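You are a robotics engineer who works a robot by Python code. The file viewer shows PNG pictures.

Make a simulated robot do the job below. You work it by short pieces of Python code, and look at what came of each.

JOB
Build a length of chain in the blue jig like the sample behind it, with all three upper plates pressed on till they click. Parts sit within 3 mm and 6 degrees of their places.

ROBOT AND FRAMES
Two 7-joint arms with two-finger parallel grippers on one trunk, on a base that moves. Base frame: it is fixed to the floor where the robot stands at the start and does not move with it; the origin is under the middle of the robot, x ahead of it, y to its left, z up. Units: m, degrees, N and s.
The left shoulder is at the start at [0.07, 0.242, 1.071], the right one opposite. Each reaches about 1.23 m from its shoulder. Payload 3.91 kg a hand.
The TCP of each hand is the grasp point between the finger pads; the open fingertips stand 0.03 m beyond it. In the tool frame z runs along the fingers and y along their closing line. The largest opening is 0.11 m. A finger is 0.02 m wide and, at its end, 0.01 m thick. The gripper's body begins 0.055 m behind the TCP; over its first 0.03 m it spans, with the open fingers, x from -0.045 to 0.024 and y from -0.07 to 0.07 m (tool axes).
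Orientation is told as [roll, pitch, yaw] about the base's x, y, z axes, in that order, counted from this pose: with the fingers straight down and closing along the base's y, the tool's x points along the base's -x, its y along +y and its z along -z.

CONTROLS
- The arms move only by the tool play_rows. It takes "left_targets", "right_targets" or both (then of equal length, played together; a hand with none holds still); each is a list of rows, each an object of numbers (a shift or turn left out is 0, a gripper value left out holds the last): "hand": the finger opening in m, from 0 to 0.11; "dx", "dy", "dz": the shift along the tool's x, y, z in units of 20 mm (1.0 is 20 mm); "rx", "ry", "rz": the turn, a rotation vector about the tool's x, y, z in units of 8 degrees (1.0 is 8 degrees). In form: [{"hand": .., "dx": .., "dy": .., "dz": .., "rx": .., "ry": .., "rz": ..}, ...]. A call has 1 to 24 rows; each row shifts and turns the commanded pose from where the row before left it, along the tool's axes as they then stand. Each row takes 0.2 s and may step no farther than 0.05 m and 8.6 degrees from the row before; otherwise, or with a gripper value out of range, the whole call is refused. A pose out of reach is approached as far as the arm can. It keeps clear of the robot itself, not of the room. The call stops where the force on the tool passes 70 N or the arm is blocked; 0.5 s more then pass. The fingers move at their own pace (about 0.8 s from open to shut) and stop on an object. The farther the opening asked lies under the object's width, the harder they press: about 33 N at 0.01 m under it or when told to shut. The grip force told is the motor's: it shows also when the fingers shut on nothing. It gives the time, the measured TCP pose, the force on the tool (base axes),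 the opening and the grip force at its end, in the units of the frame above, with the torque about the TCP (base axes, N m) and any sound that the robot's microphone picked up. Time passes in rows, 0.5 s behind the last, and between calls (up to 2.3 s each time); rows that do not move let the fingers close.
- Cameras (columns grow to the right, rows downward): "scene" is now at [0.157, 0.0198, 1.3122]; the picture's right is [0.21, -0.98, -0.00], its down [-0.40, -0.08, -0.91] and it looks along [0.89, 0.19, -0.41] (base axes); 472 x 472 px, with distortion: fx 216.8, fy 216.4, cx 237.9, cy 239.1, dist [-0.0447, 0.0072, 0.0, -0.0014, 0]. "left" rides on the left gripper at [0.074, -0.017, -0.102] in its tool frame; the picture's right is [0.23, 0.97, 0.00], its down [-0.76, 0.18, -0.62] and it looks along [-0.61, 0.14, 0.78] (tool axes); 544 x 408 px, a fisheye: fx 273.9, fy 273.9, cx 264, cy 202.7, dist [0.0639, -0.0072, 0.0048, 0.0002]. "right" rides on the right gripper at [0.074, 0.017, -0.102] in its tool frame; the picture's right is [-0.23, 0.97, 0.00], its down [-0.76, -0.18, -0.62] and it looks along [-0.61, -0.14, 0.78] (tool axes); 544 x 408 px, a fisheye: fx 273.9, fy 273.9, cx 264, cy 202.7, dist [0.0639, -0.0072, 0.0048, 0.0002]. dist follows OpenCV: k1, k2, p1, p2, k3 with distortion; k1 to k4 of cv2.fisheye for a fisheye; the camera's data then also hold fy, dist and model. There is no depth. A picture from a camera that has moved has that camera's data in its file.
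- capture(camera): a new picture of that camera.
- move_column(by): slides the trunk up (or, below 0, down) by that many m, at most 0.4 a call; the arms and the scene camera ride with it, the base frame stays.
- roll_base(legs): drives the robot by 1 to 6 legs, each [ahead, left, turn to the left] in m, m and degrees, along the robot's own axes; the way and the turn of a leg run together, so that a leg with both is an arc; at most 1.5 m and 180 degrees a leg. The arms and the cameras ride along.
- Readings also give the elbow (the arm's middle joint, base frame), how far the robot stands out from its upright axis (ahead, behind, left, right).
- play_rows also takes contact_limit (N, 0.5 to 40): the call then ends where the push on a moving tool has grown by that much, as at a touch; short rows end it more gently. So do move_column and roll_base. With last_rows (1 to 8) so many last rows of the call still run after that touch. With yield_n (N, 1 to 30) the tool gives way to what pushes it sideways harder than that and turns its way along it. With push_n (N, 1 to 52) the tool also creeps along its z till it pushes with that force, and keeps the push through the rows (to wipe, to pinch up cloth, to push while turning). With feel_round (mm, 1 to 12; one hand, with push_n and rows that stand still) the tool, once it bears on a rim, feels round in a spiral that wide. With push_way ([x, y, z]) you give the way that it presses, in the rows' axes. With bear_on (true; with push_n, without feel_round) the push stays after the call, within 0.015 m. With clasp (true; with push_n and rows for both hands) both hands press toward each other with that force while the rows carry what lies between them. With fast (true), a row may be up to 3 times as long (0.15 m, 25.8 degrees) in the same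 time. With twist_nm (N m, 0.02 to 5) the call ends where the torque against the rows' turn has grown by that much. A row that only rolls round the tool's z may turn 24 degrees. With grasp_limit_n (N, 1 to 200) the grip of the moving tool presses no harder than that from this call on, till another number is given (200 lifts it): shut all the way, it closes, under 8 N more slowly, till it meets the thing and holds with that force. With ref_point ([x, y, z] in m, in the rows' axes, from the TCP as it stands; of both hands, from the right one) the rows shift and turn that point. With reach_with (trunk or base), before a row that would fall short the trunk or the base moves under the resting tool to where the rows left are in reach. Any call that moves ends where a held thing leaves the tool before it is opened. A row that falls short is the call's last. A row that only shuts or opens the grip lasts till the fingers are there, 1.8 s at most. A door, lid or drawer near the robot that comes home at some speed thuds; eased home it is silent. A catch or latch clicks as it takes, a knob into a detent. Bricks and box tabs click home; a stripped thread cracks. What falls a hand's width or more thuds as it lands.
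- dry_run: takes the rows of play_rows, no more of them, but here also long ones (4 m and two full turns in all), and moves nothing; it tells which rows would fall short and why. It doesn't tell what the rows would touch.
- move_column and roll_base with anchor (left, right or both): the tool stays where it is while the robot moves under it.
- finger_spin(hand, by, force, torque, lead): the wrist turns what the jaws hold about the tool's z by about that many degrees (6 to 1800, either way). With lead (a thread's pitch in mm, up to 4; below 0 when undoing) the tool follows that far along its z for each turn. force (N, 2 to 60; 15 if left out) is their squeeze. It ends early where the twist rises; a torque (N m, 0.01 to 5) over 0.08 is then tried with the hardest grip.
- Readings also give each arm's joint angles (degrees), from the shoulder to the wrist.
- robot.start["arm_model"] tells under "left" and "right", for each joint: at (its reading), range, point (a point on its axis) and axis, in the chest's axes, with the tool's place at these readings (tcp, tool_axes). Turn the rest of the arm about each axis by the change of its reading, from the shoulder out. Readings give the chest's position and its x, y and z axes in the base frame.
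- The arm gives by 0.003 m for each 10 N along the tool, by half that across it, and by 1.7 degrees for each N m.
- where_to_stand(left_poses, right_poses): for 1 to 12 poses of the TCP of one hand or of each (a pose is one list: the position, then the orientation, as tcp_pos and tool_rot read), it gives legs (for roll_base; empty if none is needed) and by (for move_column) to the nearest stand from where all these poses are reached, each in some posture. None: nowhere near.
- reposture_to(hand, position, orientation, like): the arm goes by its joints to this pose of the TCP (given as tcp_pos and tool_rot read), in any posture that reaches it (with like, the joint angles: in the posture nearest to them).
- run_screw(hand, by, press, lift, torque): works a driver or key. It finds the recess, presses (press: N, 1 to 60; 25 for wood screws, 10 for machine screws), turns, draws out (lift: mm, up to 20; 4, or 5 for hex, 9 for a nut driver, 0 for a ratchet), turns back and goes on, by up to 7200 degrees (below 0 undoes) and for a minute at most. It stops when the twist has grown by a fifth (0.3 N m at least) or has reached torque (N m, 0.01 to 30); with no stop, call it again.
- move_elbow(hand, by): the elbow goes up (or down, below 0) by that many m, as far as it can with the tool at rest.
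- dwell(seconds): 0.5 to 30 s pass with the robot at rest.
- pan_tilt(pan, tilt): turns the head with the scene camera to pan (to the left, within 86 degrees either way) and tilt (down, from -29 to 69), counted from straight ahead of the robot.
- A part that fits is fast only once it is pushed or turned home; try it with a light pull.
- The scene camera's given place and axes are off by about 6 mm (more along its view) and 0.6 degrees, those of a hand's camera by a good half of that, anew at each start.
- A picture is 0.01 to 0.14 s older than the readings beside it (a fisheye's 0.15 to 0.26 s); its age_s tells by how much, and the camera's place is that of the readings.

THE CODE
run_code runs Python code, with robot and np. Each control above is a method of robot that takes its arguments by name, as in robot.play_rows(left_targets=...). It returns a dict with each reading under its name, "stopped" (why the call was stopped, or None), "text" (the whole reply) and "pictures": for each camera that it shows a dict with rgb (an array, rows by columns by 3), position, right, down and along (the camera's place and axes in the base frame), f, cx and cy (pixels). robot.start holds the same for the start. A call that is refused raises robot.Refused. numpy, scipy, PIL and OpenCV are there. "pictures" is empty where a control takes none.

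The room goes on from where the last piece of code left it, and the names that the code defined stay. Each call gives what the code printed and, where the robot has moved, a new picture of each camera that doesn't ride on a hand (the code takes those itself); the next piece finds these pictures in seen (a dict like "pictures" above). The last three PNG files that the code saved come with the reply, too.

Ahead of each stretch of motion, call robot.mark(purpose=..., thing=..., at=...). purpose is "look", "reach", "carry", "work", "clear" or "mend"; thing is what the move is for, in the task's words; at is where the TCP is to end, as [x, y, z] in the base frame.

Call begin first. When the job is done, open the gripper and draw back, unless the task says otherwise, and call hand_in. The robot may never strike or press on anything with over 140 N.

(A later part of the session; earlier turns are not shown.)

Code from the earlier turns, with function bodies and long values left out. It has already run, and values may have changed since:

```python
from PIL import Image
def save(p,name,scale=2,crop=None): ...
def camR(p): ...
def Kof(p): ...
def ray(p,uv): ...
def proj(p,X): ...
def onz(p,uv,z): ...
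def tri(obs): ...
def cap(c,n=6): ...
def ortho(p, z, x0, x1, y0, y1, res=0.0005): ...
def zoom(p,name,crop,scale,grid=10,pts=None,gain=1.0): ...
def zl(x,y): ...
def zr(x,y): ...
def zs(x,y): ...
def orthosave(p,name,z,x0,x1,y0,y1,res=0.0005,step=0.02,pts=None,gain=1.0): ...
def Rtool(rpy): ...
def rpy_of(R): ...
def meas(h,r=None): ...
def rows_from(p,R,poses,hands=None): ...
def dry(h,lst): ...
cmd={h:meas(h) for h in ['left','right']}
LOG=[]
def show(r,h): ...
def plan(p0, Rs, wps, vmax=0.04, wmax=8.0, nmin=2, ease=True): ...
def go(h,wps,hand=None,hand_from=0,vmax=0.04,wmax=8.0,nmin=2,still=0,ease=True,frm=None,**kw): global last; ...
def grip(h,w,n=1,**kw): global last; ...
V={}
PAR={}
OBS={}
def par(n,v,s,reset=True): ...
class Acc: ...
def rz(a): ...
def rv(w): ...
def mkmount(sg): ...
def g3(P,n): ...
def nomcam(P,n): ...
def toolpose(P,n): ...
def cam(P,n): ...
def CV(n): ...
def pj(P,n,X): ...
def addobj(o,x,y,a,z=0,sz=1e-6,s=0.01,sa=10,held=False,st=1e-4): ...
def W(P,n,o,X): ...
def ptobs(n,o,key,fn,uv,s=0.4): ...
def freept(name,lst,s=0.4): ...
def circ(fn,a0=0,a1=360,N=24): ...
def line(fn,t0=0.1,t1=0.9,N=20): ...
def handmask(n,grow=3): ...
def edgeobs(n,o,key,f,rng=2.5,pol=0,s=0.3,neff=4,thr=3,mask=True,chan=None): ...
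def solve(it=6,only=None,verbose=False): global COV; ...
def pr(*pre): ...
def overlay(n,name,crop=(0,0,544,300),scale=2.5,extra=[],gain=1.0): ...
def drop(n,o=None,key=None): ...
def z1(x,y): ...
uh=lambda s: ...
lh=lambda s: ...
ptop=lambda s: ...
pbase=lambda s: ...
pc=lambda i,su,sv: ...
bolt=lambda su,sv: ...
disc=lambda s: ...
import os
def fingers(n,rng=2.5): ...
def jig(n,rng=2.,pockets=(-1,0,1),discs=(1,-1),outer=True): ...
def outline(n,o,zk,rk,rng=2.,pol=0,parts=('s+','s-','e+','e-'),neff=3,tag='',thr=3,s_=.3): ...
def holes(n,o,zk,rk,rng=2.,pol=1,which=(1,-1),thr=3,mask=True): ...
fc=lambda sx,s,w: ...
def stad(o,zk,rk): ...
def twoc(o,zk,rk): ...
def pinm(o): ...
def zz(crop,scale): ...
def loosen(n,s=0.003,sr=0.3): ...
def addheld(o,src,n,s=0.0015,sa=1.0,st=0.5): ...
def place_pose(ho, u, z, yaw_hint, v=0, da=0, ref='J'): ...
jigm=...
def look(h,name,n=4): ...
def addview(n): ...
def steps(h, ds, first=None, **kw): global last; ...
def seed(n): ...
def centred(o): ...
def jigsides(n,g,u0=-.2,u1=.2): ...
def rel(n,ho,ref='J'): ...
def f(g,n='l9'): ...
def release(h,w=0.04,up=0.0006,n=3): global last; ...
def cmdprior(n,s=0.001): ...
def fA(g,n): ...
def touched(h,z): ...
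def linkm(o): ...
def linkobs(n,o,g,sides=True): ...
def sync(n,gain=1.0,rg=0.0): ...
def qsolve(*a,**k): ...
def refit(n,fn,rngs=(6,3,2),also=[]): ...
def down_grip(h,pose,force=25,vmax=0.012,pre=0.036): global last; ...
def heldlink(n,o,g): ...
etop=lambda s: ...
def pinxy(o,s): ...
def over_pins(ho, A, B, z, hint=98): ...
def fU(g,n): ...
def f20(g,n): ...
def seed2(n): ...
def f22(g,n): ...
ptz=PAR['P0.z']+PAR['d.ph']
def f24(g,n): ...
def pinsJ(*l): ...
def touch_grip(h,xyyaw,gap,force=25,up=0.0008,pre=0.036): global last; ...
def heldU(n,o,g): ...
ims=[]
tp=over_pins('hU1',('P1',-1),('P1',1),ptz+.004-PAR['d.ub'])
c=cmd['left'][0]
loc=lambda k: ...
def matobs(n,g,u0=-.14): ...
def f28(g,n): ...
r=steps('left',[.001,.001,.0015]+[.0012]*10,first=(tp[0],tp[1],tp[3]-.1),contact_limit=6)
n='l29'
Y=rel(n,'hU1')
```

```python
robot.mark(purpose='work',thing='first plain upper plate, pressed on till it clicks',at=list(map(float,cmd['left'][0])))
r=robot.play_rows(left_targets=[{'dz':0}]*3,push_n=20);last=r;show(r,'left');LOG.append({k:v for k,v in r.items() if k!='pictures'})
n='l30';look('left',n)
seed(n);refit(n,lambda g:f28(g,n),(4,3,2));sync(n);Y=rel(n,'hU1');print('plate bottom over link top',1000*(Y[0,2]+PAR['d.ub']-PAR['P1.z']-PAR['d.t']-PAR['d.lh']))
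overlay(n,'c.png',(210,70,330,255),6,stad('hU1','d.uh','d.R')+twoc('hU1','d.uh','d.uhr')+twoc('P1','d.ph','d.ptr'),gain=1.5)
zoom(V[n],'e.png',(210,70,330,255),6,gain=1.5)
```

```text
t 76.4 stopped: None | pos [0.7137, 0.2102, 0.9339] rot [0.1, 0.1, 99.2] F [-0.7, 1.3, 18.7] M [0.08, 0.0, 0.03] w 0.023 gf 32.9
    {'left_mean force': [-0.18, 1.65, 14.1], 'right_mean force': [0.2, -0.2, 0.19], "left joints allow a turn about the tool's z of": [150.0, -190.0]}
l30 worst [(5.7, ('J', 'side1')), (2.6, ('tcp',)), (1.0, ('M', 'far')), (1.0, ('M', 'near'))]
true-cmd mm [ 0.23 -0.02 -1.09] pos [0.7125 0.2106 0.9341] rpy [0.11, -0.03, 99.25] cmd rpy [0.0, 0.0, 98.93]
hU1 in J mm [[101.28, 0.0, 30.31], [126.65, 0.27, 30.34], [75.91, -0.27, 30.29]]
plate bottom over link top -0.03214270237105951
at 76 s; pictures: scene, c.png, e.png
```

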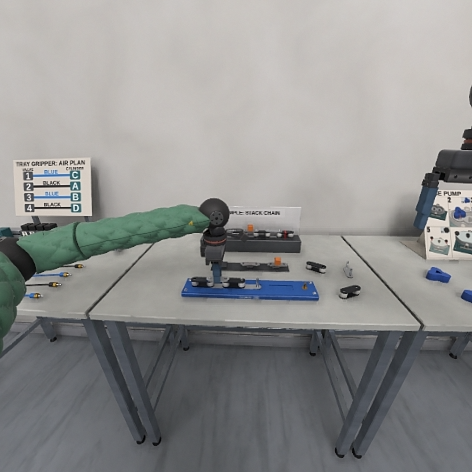

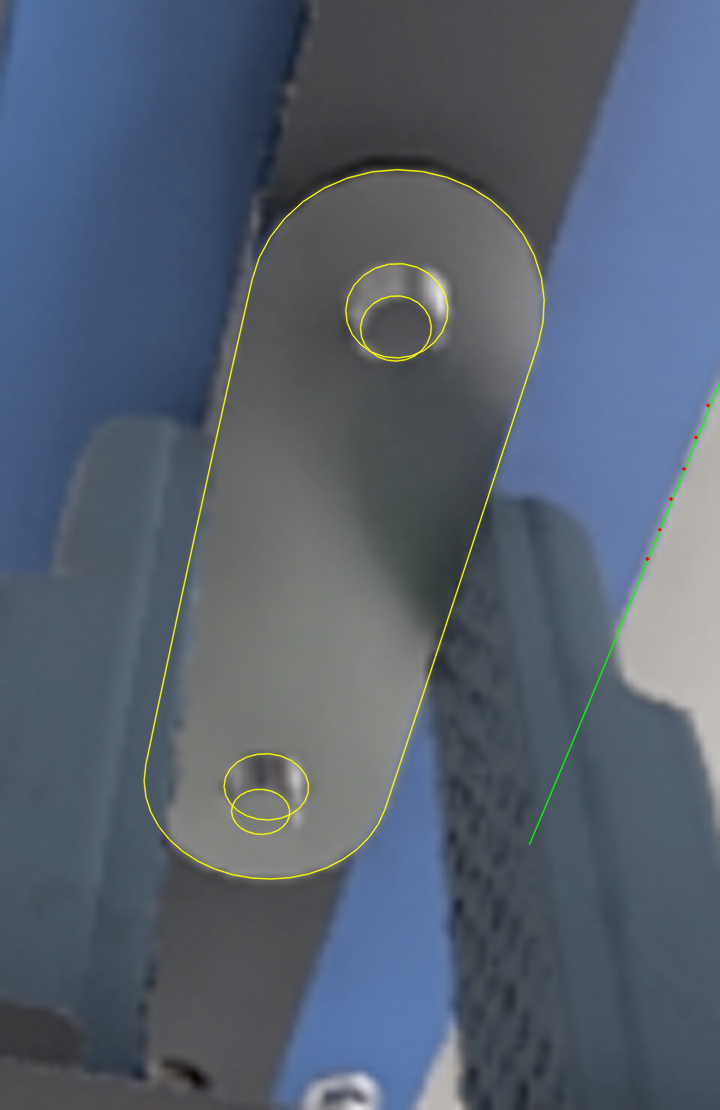

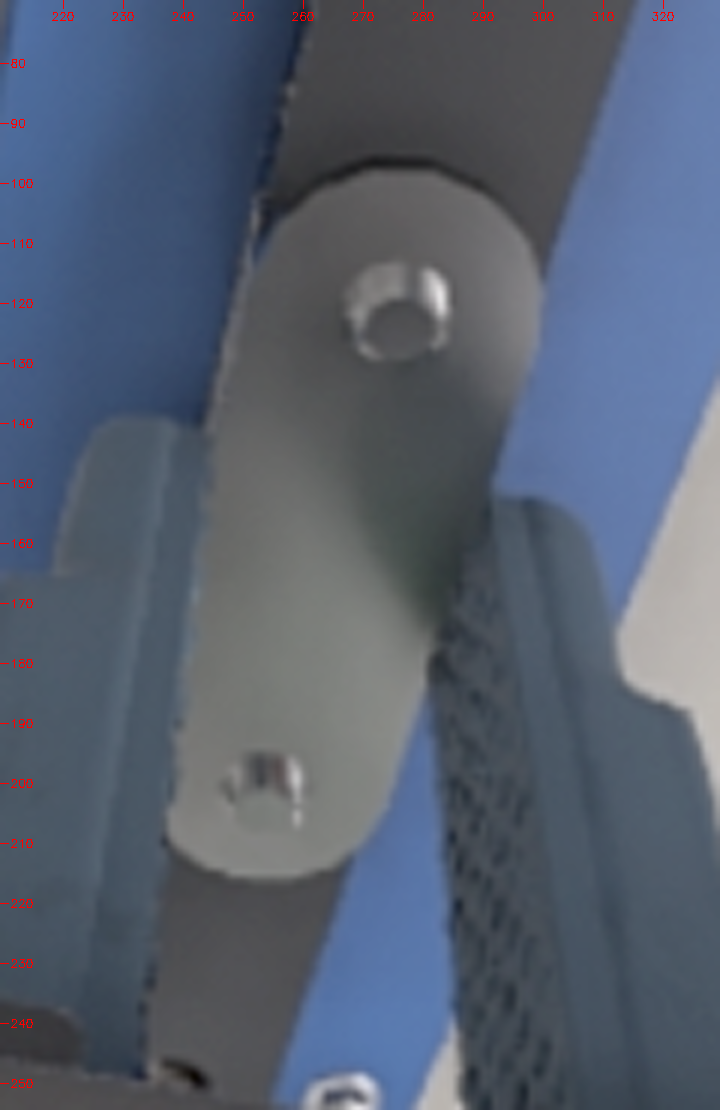

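```python
r=steps('left',[-.001,-.001,0,0,0])
n='l31';look('left',n)
seed(n);refit(n,lambda g:f28(g,n),(4,3,2));sync(n,0);Y=rel(n,'hU1')
zoom(V['l30'],'/tmp/t1.png',(210,70,330,255),5,gain=1.5);zoom(V[n],'/tmp/t2.png',(210,70,330,255),5,gain=1.5)
def hcat(name,*f):
    Image.fromarray(np.hstack([np.array(Image.open(x)) for x in f])).save(name)
    for x in f: os.remove(x)
hcat('e.png','/tmp/t1.png','/tmp/t2.png')
```

```text
t 77.5 stopped: None | pos [0.7139, 0.2101, 0.9339] rot [0.2, 0.0, 99.2] F [-1.4, 2.0, 16.2] M [0.07, 0.07, -0.01] w 0.023 gf 33.1
    {'left_mean force': [-1.14, 2.73, 17.29], 'right_mean force': [0.08, 0.1, 0.19], "left joints allow a turn about the tool's z of": [150.0, -190.0]}
   aim [0.7125 0.2106 0.9361]
l31 worst [(4.9, ('J', 'side1')), (2.1, ('tcp',)), (1.0, ('M', 'far')), (0.9, ('M', 'end'))]
true-cmd mm [ 0.16 -0.13 -2.01] pos [0.7126 0.2105 0.9341] rpy [0.23, -0.09, 99.25] cmd rpy [0.0, 0.0, 98.93]
hU1 in J mm [[101.17, -0.05, 30.3], [126.54, 0.22, 30.35], [75.8, -0.32, 30.25]]
at 78 s; pictures: scene, e.png
```

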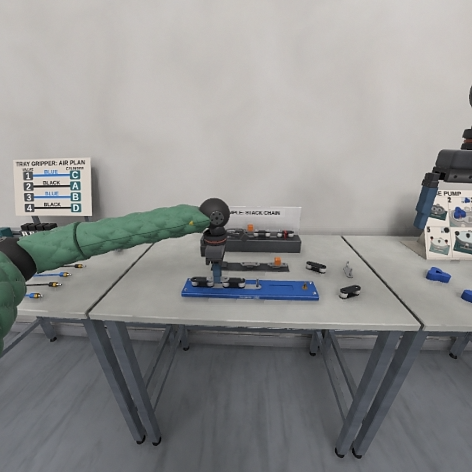

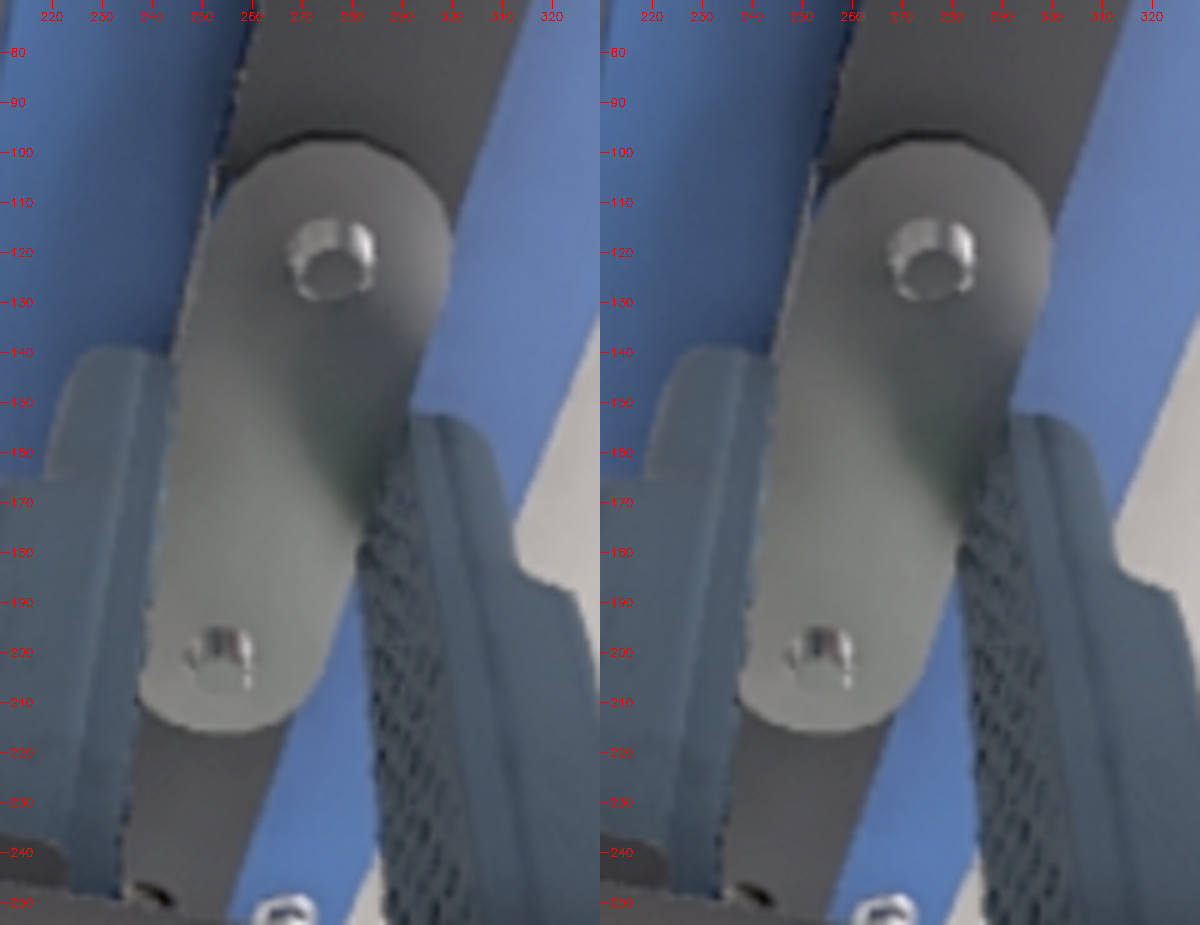

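```python
r=steps('left',[-.003,-.002,-.002,0,0])
n='l32';look('left',n);V[n]['cmd']=(np.r_[cmd['left'][0][:2],.9355],cmd['left'][1])
seed(n);refit(n,lambda g:f28(g,n),(4,3,2));sync(n,1);Y=rel(n,'hU1')
zoom(V['l30'],'/tmp/t1.png',(210,70,330,255),5,gain=1.5);zoom(V[n],'/tmp/t2.png',(210,70,330,255),5,gain=1.5)
hcat('e.png','/tmp/t1.png','/tmp/t2.png')
```

```text
t 78.6 stopped: None | pos [0.7137, 0.2106, 0.9349] rot [0.3, -0.1, 99.3] F [0.4, 0.8, -1.9] M [0.05, -0.02, 0.0] w 0.023 gf 32.1
    {'left_mean force': [0.06, 1.26, -0.53], 'right_mean force': [0.07, 0.03, -0.46], "left joints allow a turn about the tool's z of": [150.0, -190.0]}
   aim [0.7125 0.2106 0.9431]
l32 worst [(5.7, ('J', 'side1')), (1.6, ('tcp',)), (1.2, ('M', 'far')), (1.0, ('M', 'end'))]
true-cmd mm [ 0.58 -0.48 -8.9 ] pos [0.713  0.2101 0.9342] rpy [0.34, -0.05, 99.22] cmd rpy [0.0, 0.0, 98.93]
hU1 in J mm [[100.73, -0.32, 30.41], [126.11, -0.07, 30.45], [75.36, -0.58, 30.38]]
at 79 s; pictures: scene, e.png
```

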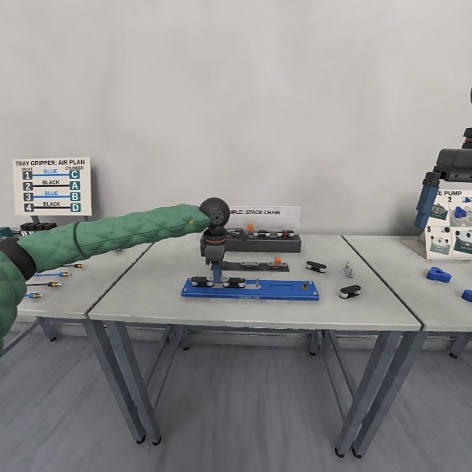

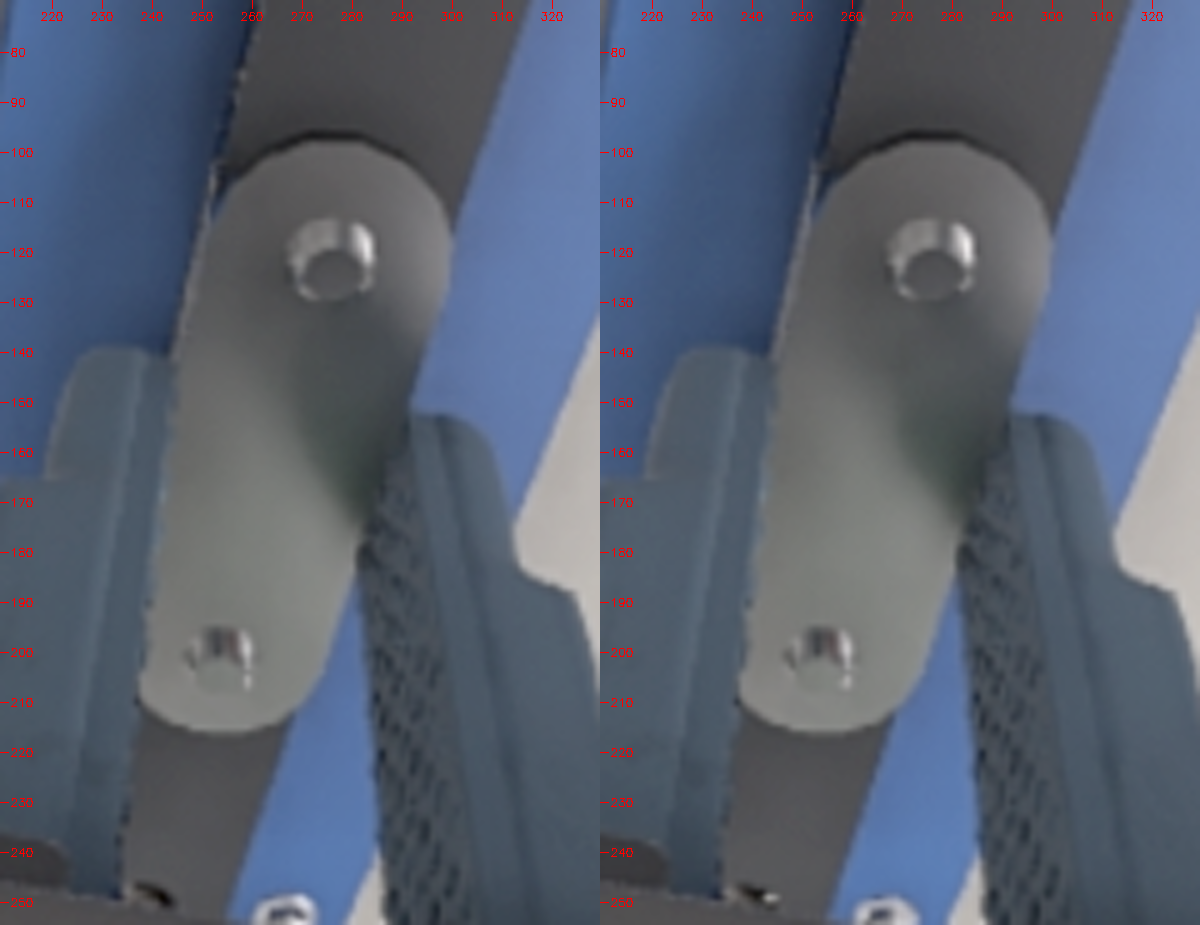

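```python
r=steps('left',[-.001,-.001,0,0])
n='l33';look('left',n)
seed(n);refit(n,lambda g:f28(g,n),(4,3,2));sync(n,0);Y=rel(n,'hU1')
zoom(V['l30'],'/tmp/t1.png',(210,70,330,255),5,gain=1.5);zoom(V[n],'/tmp/t2.png',(210,70,330,255),5,gain=1.5)
hcat('e.png','/tmp/t1.png','/tmp/t2.png')
```

```text
t 79.5 stopped: None | pos [0.7132, 0.2093, 0.9354] rot [0.4, -0.1, 99.2] F [0.6, 1.1, -3.8] M [0.03, -0.03, -0.02] w 0.023 gf 32.7
    {'left_mean force': [-0.45, 0.44, -3.56], 'right_mean force': [-0.2, -0.05, -0.17], "left joints allow a turn about the tool's z of": [150.0, -190.0]}
   aim [0.713  0.2101 0.9362]
l33 worst [(6.7, ('J', 'side1')), (1.4, ('tcp',)), (1.1, ('M', 'far')), (0.9, ('M', 'near'))]
true-cmd mm [-0.25  0.02 -1.04] pos [0.7128 0.2101 0.9352] rpy [0.32, -0.04, 99.19] cmd rpy [0.0, 0.0, 98.93]
hU1 in J mm [[100.78, -0.09, 31.37], [126.15, 0.15, 31.4], [75.41, -0.33, 31.35]]
at 80 s; pictures: scene, e.png
```

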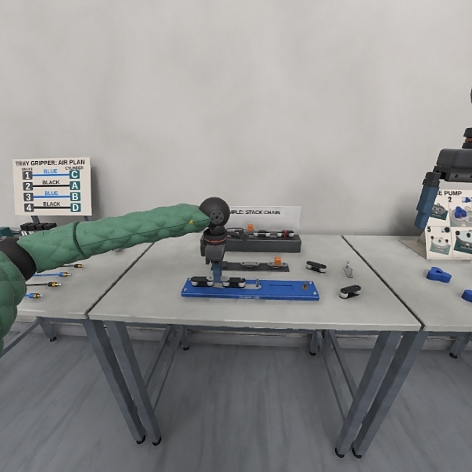

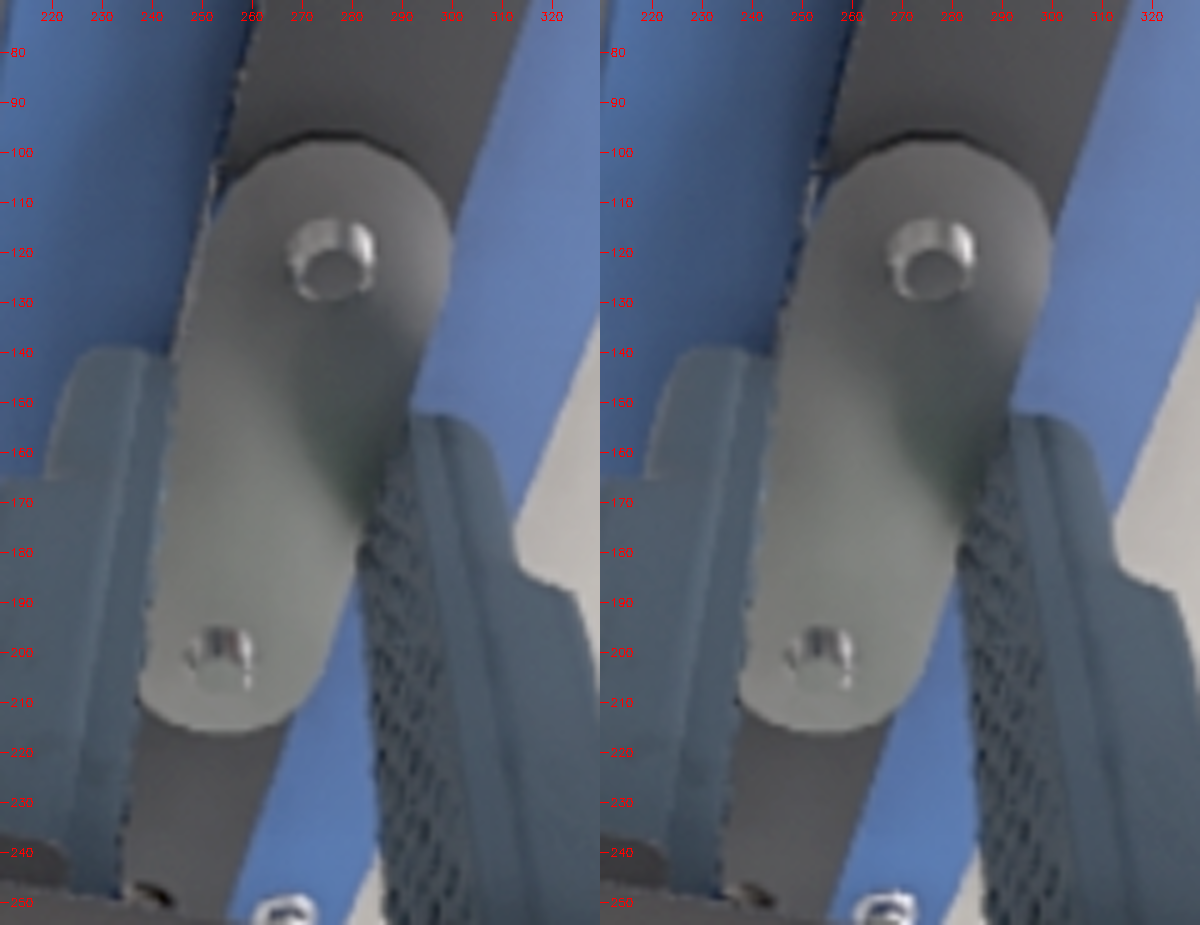

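```python
def set_release(h,d,w=.036):
    global last
    r=robot.play_rows(**{h+'_targets':[{'dz':d/.02},{'dz':0},{'hand':w},{'hand':w}]});last=r;show(r,h);cmd[h]=(cmd[h][0]-[0,0,d],cmd[h][1]);LOG.append({k:v for k,v in r.items() if k!='pictures'})
robot.mark(purpose='clear',thing='first plain upper plate',at=[0.68,0.42,1.04])
set_release('left',.0025)
c=cmd['left'][0]
r=go('left',[(c[0],c[1],0.965,98.9),(c[0]-.006,c[1]+.04,1.0,98.9),(0.68,0.42,1.04,98.9)],vmax=0.04)
rp=np.mean([l['right_tcp_pos'] for l in LOG],0);rr=np.mean([l['right_tool_rot'] for l in LOG],0);print(rp,rr,last['right_tcp_pos'],np.std([l['right_tcp_pos'] for l in LOG],0))
cmd['right']=(rp,Rtool(rr))
dry('right',[(0.91,-0.2375,0.93,-1.5),(0.91,-0.2375,0.89,-1.5),(0.91,-0.2375,0.96,-1.5),(0.742,0.007,0.96,98.6),(0.742,0.007,0.91,98.6),(0.89,0.03,0.9,98.6),(0.727,0.11,0.93,98.6),(0.876,0.133,0.9,98.6)])
```

```text
t 80.8 stopped: None | pos [0.7136, 0.2099, 0.933] rot [0.3, -0.1, 99.1] F [0.3, 0.5, 0.0] M [-0.02, -0.01, 0.0] w 0.0356 gf 0.1
    {'left_mean force': [0.07, -0.28, -0.34], 'right_mean force': [-0.27, 0.03, 0.18], "left joints allow a turn about the tool's z of": [150.0, -190.0]}
t 83.5 stopped: None | pos [0.6802, 0.4196, 1.0399] rot [0.3, 0.0, 99.1] F [-0.3, 0.4, 0.2] M [0.0, 0.0, -0.02] w 0.0356 gf 0.1
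    {"left joints allow a turn about the tool's z of": [130.0, -210.0]}
    rows 8 aim [0.68 0.42 1.04] [ 0.   0.  98.9]
[ 0.57501714 -0.28388857  1.19730286] [-0.01142857  0.1         0.        ] [0.5762, -0.2826, 1.1976] [0.00045637 0.00095522 0.00059063]
right [(0.91, -0.2375, 0.93, -1.5), (0.91, -0.2375, 0.89, -1.5), (0.91, -0.2375, 0.96, -1.5), (0.742, 0.007, 0.96, 98.6), (0.742, 0.007, 0.91, 98.6), (0.89, 0.03, 0.9, 98.6), (0.727, 0.11, 0.93, 98.6), (0.876, 0.133, 0.9, 98.6)] 
  -> every row is in reach
at 84 s; pictures: scene
```

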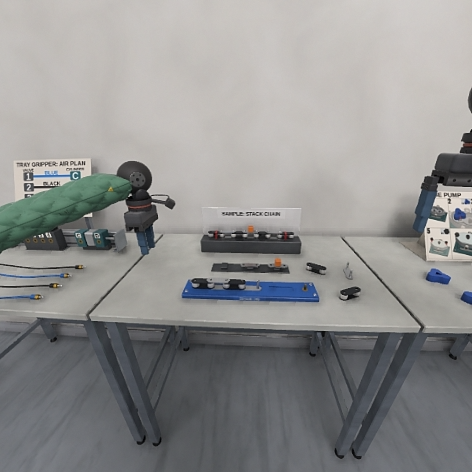

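```python
OBS[('r0','mean')]=lambda P:(toolpose(P,'r0')[0]-rp)/0.0004
solve(3);pr('right.','PC.','LC.','LD.','U3.')
x,y,a=PAR['PC.x'],PAR['PC.y'],PAR['PC.a']
robot.mark(purpose='reach',thing='third lower plate with pins',at=[x,y,0.890])
r=go('right',[(x-.02,y-.003,0.975,a),(x,y,0.932,a)],hand=0.044,vmax=0.045,still=3)
n='r1';look('right',n);seed(n);cmdprior(n)
overlay(n,'d.png',(0,0,544,300),2.6,pinm('PC')+jigm+linkm('LC')+linkm('LD')+stad('U3','d.uh','d.R'),gain=1.3)
zoom(V[n],'c.png',(200,50,340,210),7,gain=1.3)
```

```text
cost 682.2 groups 539 worst [(8.2, ('l10', 'P0', 'H-1')), (7.6, ('l5', 'tcp')), (7.1, ('l0', 'LB', 'h+')), (7.0, ('l29', 'J', 'side1')), (6.5, ('l28', 'J', 'side1')), (6.0, ('l10', 'tcp'))]
right.tx 4.25(0.36)  right.rx -0.26(0.13)  right.ty 2.35(0.65)  right.ry 0.13(0.11)  right.tz 1.67(0.82)  right.rz 0.17(0.08)  right.f 1.59(1.83)
PC.x 909.81(2.21)  PC.y -237.08(2.23)  PC.a -1.54(4.59)  PC.z 0.00(0.00)
LC.x 903.60(0.69)  LC.y -116.07(0.62)  LC.a 66.91(1.14)  LC.z -0.00(0.00)
LD.x 768.15(0.80)  LD.y -207.94(0.63)  LD.a 120.24(1.13)  LD.z -0.00(0.00)
U3.x 893.36(2.44)  U3.y 27.94(1.21)  U3.a 95.31(4.32)  U3.z 0.00(0.00)
t 87.4 stopped: None | pos [0.911, -0.2384, 0.935] rot [0.0, -0.2, -1.6] F [0.7, 0.3, 0.1] M [-0.02, 0.05, -0.01] w 0.0446 gf 0.1
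    {'left_mean force': [-0.02, 0.12, 0.12], 'right_mean force': [0.39, -0.25, 0.01], "right joints allow a turn about the tool's z of": [130.0, -210.0]}
    rows 15 aim [ 0.9098 -0.2371  0.932 ] [ 0.    0.   -1.54]
at 87 s; pictures: scene, d.png, c.png
```

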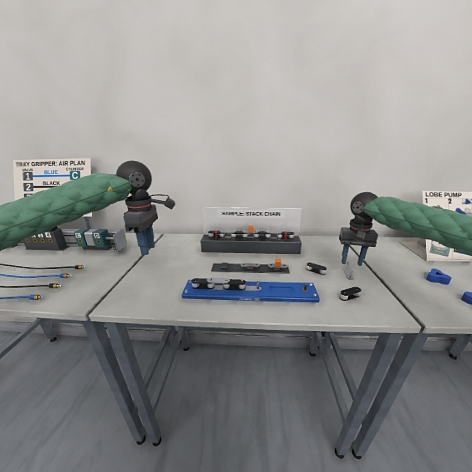

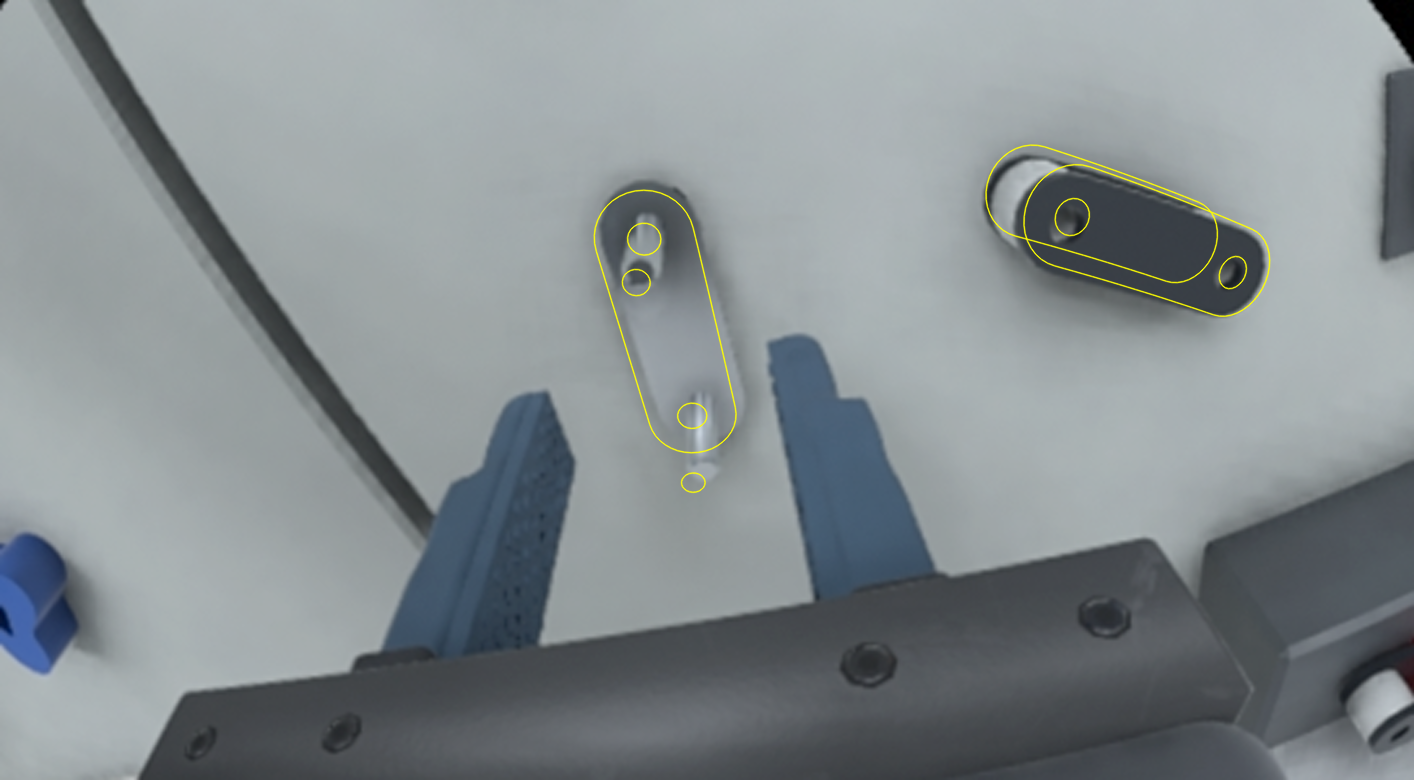

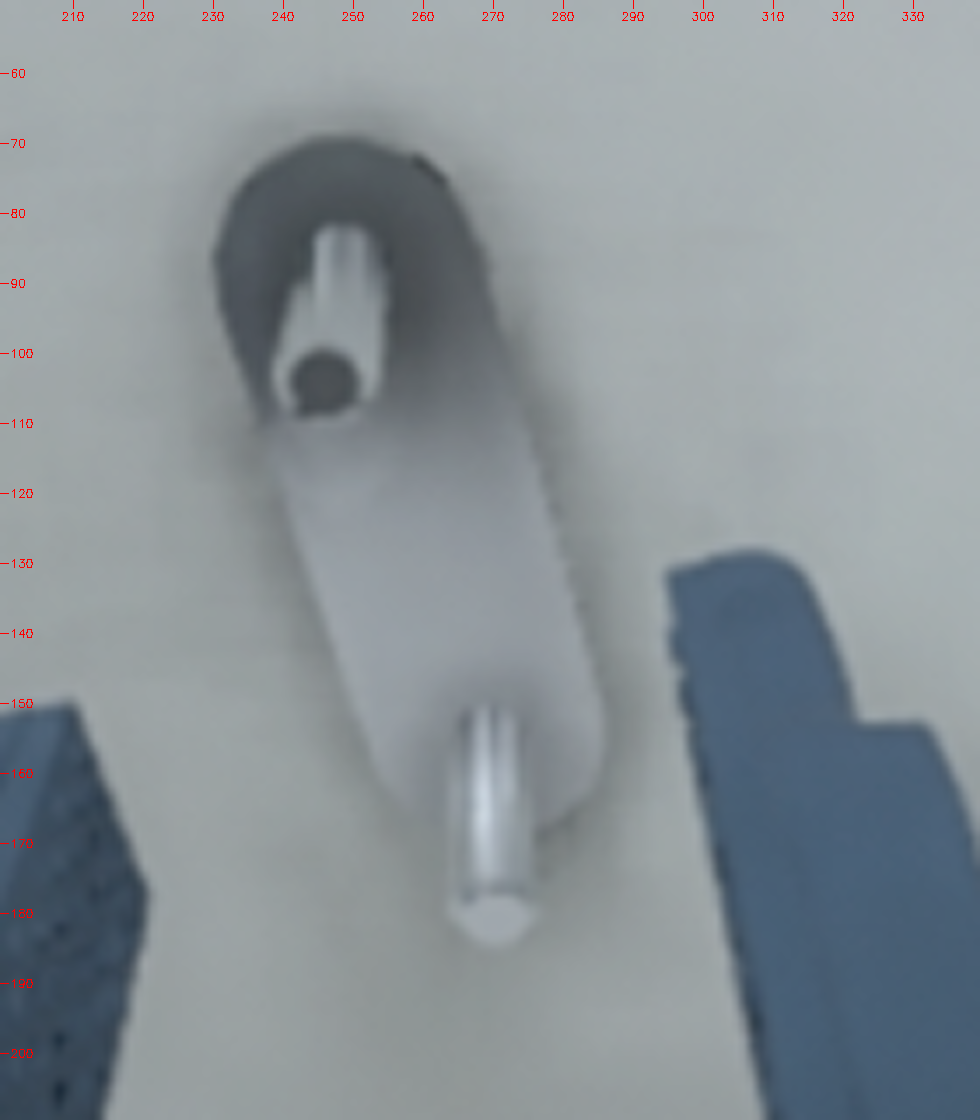

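```python
z=zz((200,50),7);z2=zz((0,0),2.6)
ptobs(n,'PC','t-',ptop(-1),z(324,383),.4);ptobs(n,'PC','t+',ptop(1),z(495,918),.6)
ptobs(n,'LC','h-',lh(-1),z2(1069,224),1.);ptobs(n,'LC','h+',lh(1),z2(1232,272),1.)
ptobs(n,'M','cn',lambda P:[-P['m.u'],P['m.vn'],.001],z2(1386,73),1.5);ptobs(n,'M','cf',lambda P:[-P['m.u'],P['m.vf'],.001],z2(1382,260),1.5)
qsolve(3,only=[n+'.','PC.','LC.'])
for it in range(2):
    fingers(n);linkobs(n,'LC',2.5);holes(n,'PC','d.ph','d.ptr',pol=1,which=(-1,));qsolve(3,only=[n+'.','PC.','LC.','right.','r0.'])
pr('right.',n+'.','PC.','LC.');sync(n,0)
overlay(n,'d.png',(150,0,544,260),3.5,pinm('PC')+linkm('LC'),gain=1.3)
```

```text
right.tx 4.40(0.30)  right.rx -0.30(0.11)  right.ty 2.25(0.30)  right.ry 0.09(0.10)  right.tz 1.49(0.39)  right.rz 0.15(0.07)  right.f 1.19(1.61)
r1.tx -0.90(0.43)  r1.rx 0.01(0.07)  r1.ty -0.22(0.44)  r1.ry -0.05(0.07)  r1.tz -1.21(0.43)  r1.rz 0.00(0.07)
PC.x 907.95(0.42)  PC.y -235.58(0.46)  PC.a 0.55(0.45)  PC.z 0.00(0.00)
LC.x 904.79(0.37)  LC.y -116.50(0.37)  LC.a 68.49(0.31)  LC.z -0.00(0.00)
true-cmd mm [-0.62 -0.62  1.96] pos [ 0.9092 -0.2377  0.934 ] rpy [-0.03, -0.05, -1.56] cmd rpy [0.0, 0.0, -1.54]
at 87 s; pictures: d.png
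```

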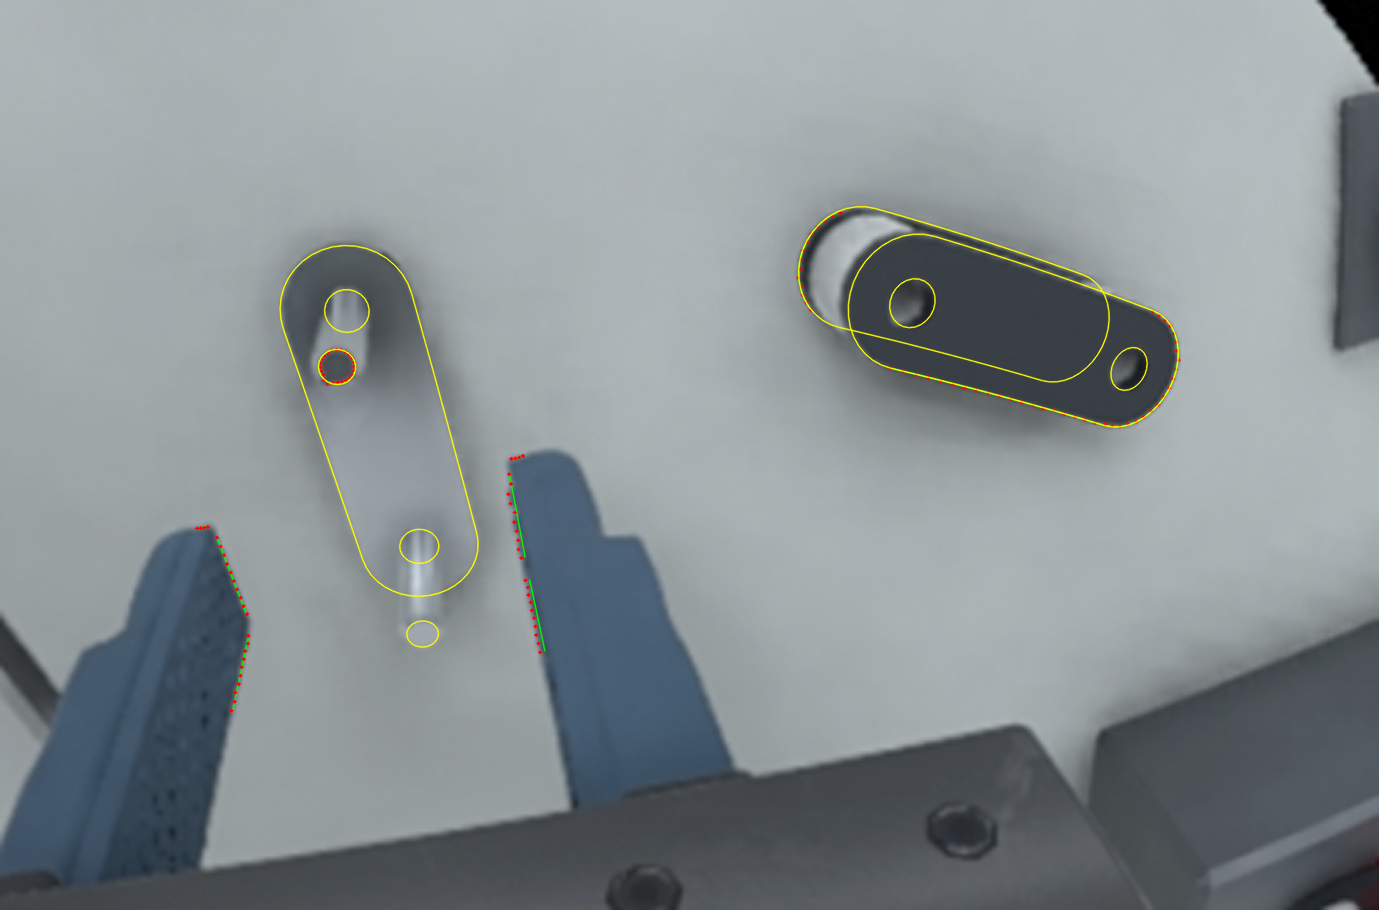

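```python
sync(n,.8)
gap=cmd['right'][0][2]-PAR['d.fz']-PAR['zt'];print(gap)
touch_grip('right',(PAR['PC.x'],PAR['PC.y'],PAR['PC.a']),gap,force=25,up=.001,pre=.038)
n='r2';look('right',n);seed(n);cmdprior(n)
refit(n,lambda g:linkobs(n,'LC',g),(4,2,2));sync(n,.6)
addheld('hC','PC',n);centred('hC')
overlay(n,'d.png',(0,0,544,300),2.6,pinm('hC')+linkm('LC'),gain=1.3)
overlay(n,'c.png',(200,60,320,245),6,pinm('hC'))
```

```text
true-cmd mm [-0.62 -0.62  1.96] pos [ 0.9092 -0.2377  0.934 ] rpy [-0.03, -0.05, -1.56] cmd rpy [0.0, 0.0, -1.54]
0.044020355139621326
t 92.5 stopped: None | pos [0.9055, -0.2344, 0.8904] rot [-0.1, 0.2, 0.4] F [-0.7, 0.9, -0.7] M [-0.01, -0.04, 0.01] w 0.0233 gf 22.2
    {"right joints allow a turn about the tool's z of": [130.0, -210.0], 'a touch in row 17; it went on from row 19': ''}
r2 worst [(5.5, ('cmd',)), (2.5, ('tcp',)), (1.6, ('LC', 'e+')), (0.7, ('LC', 's-'))]
true-cmd mm [-2.09  1.06 -0.18] pos [ 0.9059 -0.2345  0.8904] rpy [-0.22, 0.31, 0.5] cmd rpy [0.0, 0.0, 0.55]
at 92 s; pictures: scene, d.png, c.png
```

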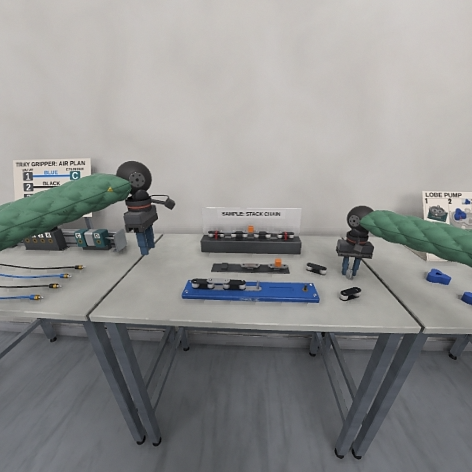

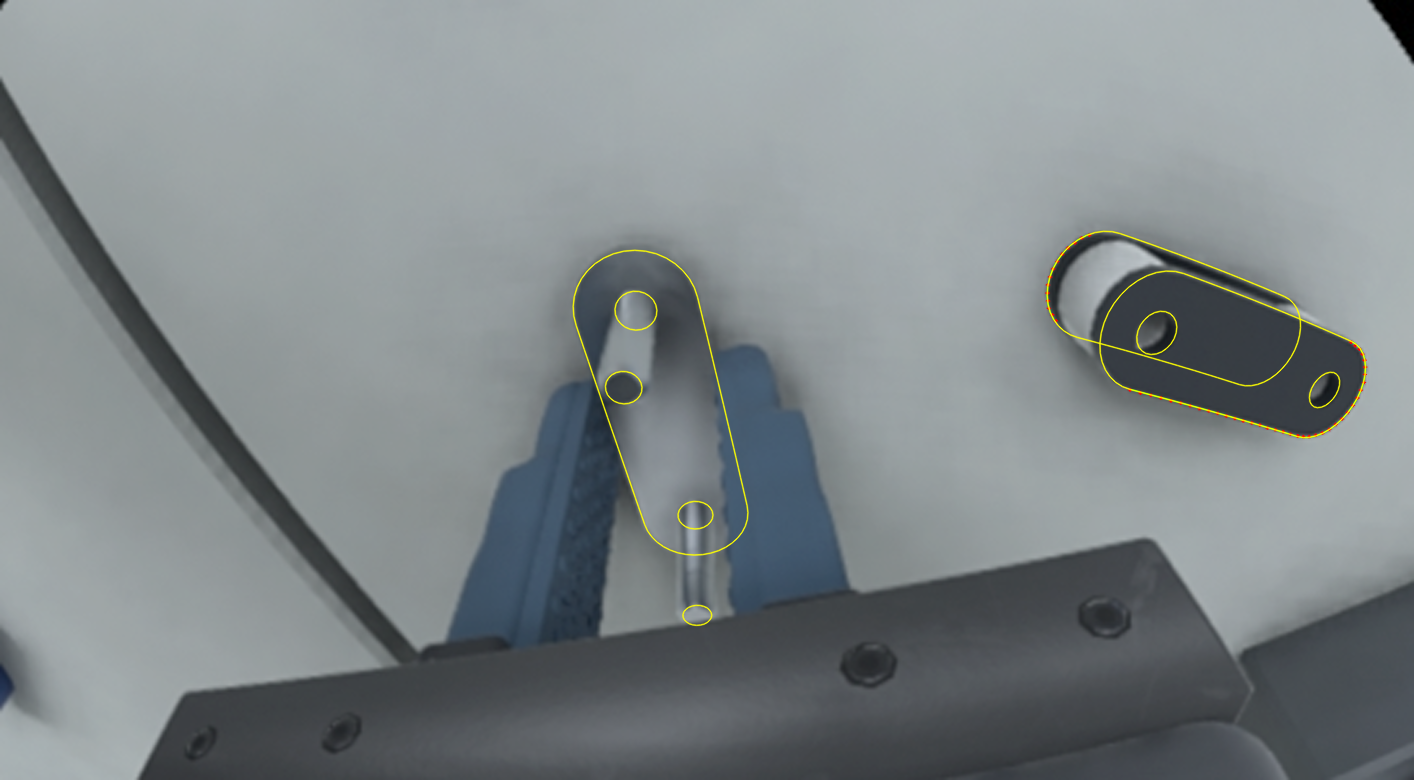

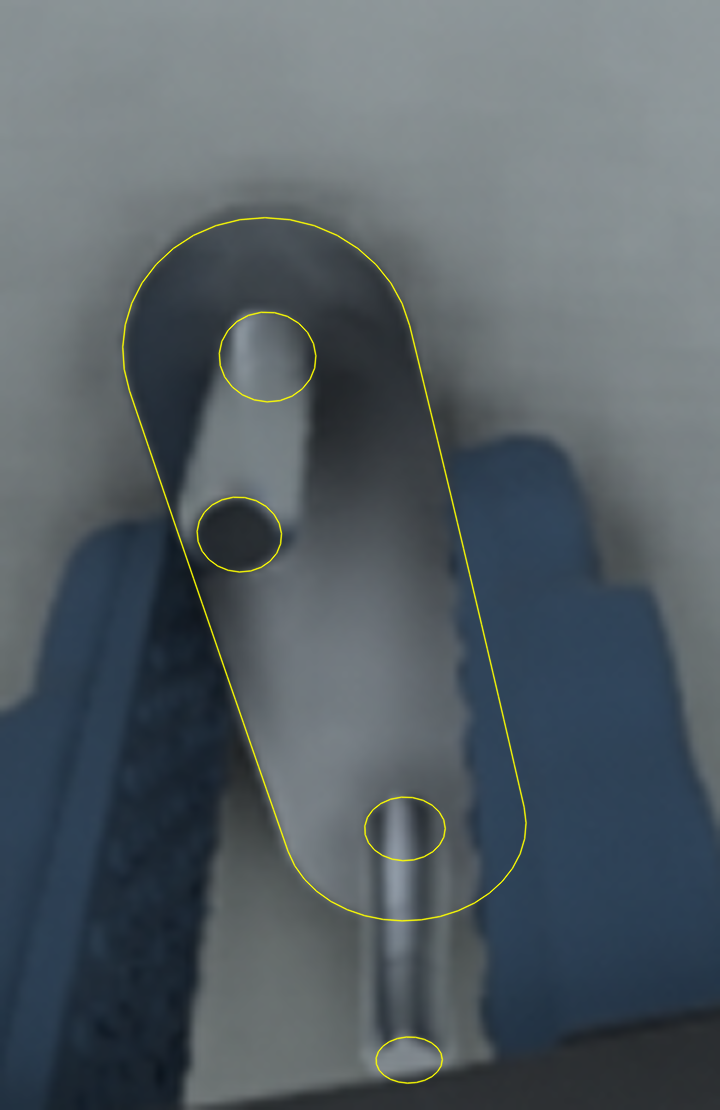

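```python
z=zz((200,60),6)
ptobs(n,'hC','t-',ptop(-1),z(239,536),.4);ptobs(n,'hC','t+',ptop(1),z(410,1062),.8)
qsolve(3,only=['hC.',n+'.']);pr('hC.')
tp=place_pose('hC',-2*PAR['d.p'],PAR['d.jh'],98); print(tp)
robot.mark(purpose='carry',thing='third lower plate with pins, to the right pocket of the jig',at=list(map(float,tp[:3])))
c=cmd['right'][0]
r=go('right',[(c[0]-.001,c[1]+.001,0.922,2),(c[0]-.022,c[1]+.032,0.955,15),(tp[0]+.01,tp[1]-.014,0.948,93),(tp[0],tp[1],tp[2]+.007,tp[3])],vmax=0.03,still=3)
n='r3';look('right',n);seed(n)
overlay(n,'d.png',(0,0,544,300),2.6,pinm('hC')+jigm+pinm('P0')+stad('U2','d.uh','d.R')+stad('U3','d.uh','d.R'),gain=1.3)
```

```text
hC.x 2.37(0.42)  hC.y 0.00(0.18)  hC.a 0.03(0.25)  hC.z -30.34(0.35)  hC.tu -0.01(0.33)  hC.tv -0.04(0.43)
[7.43067217e-01 7.49328256e-03 9.09771822e-01 9.85691354e+01]
t 96.3 stopped: None | pos [0.744, 0.0067, 0.9162] rot [0.1, -0.2, 98.5] F [0.7, 0.0, -1.2] M [0.01, 0.02, 0.02] w 0.0233 gf 22.4
    {'left_mean force': [0.2, 0.07, -0.03], 'right_mean force': [0.2, -0.34, -1.01], "right joints allow a turn about the tool's z of": [200.0, -140.0]}
    rows 19 aim [0.7431 0.0075 0.9168] [ 0.    0.   98.57]
at 96 s; pictures: scene, d.png
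```

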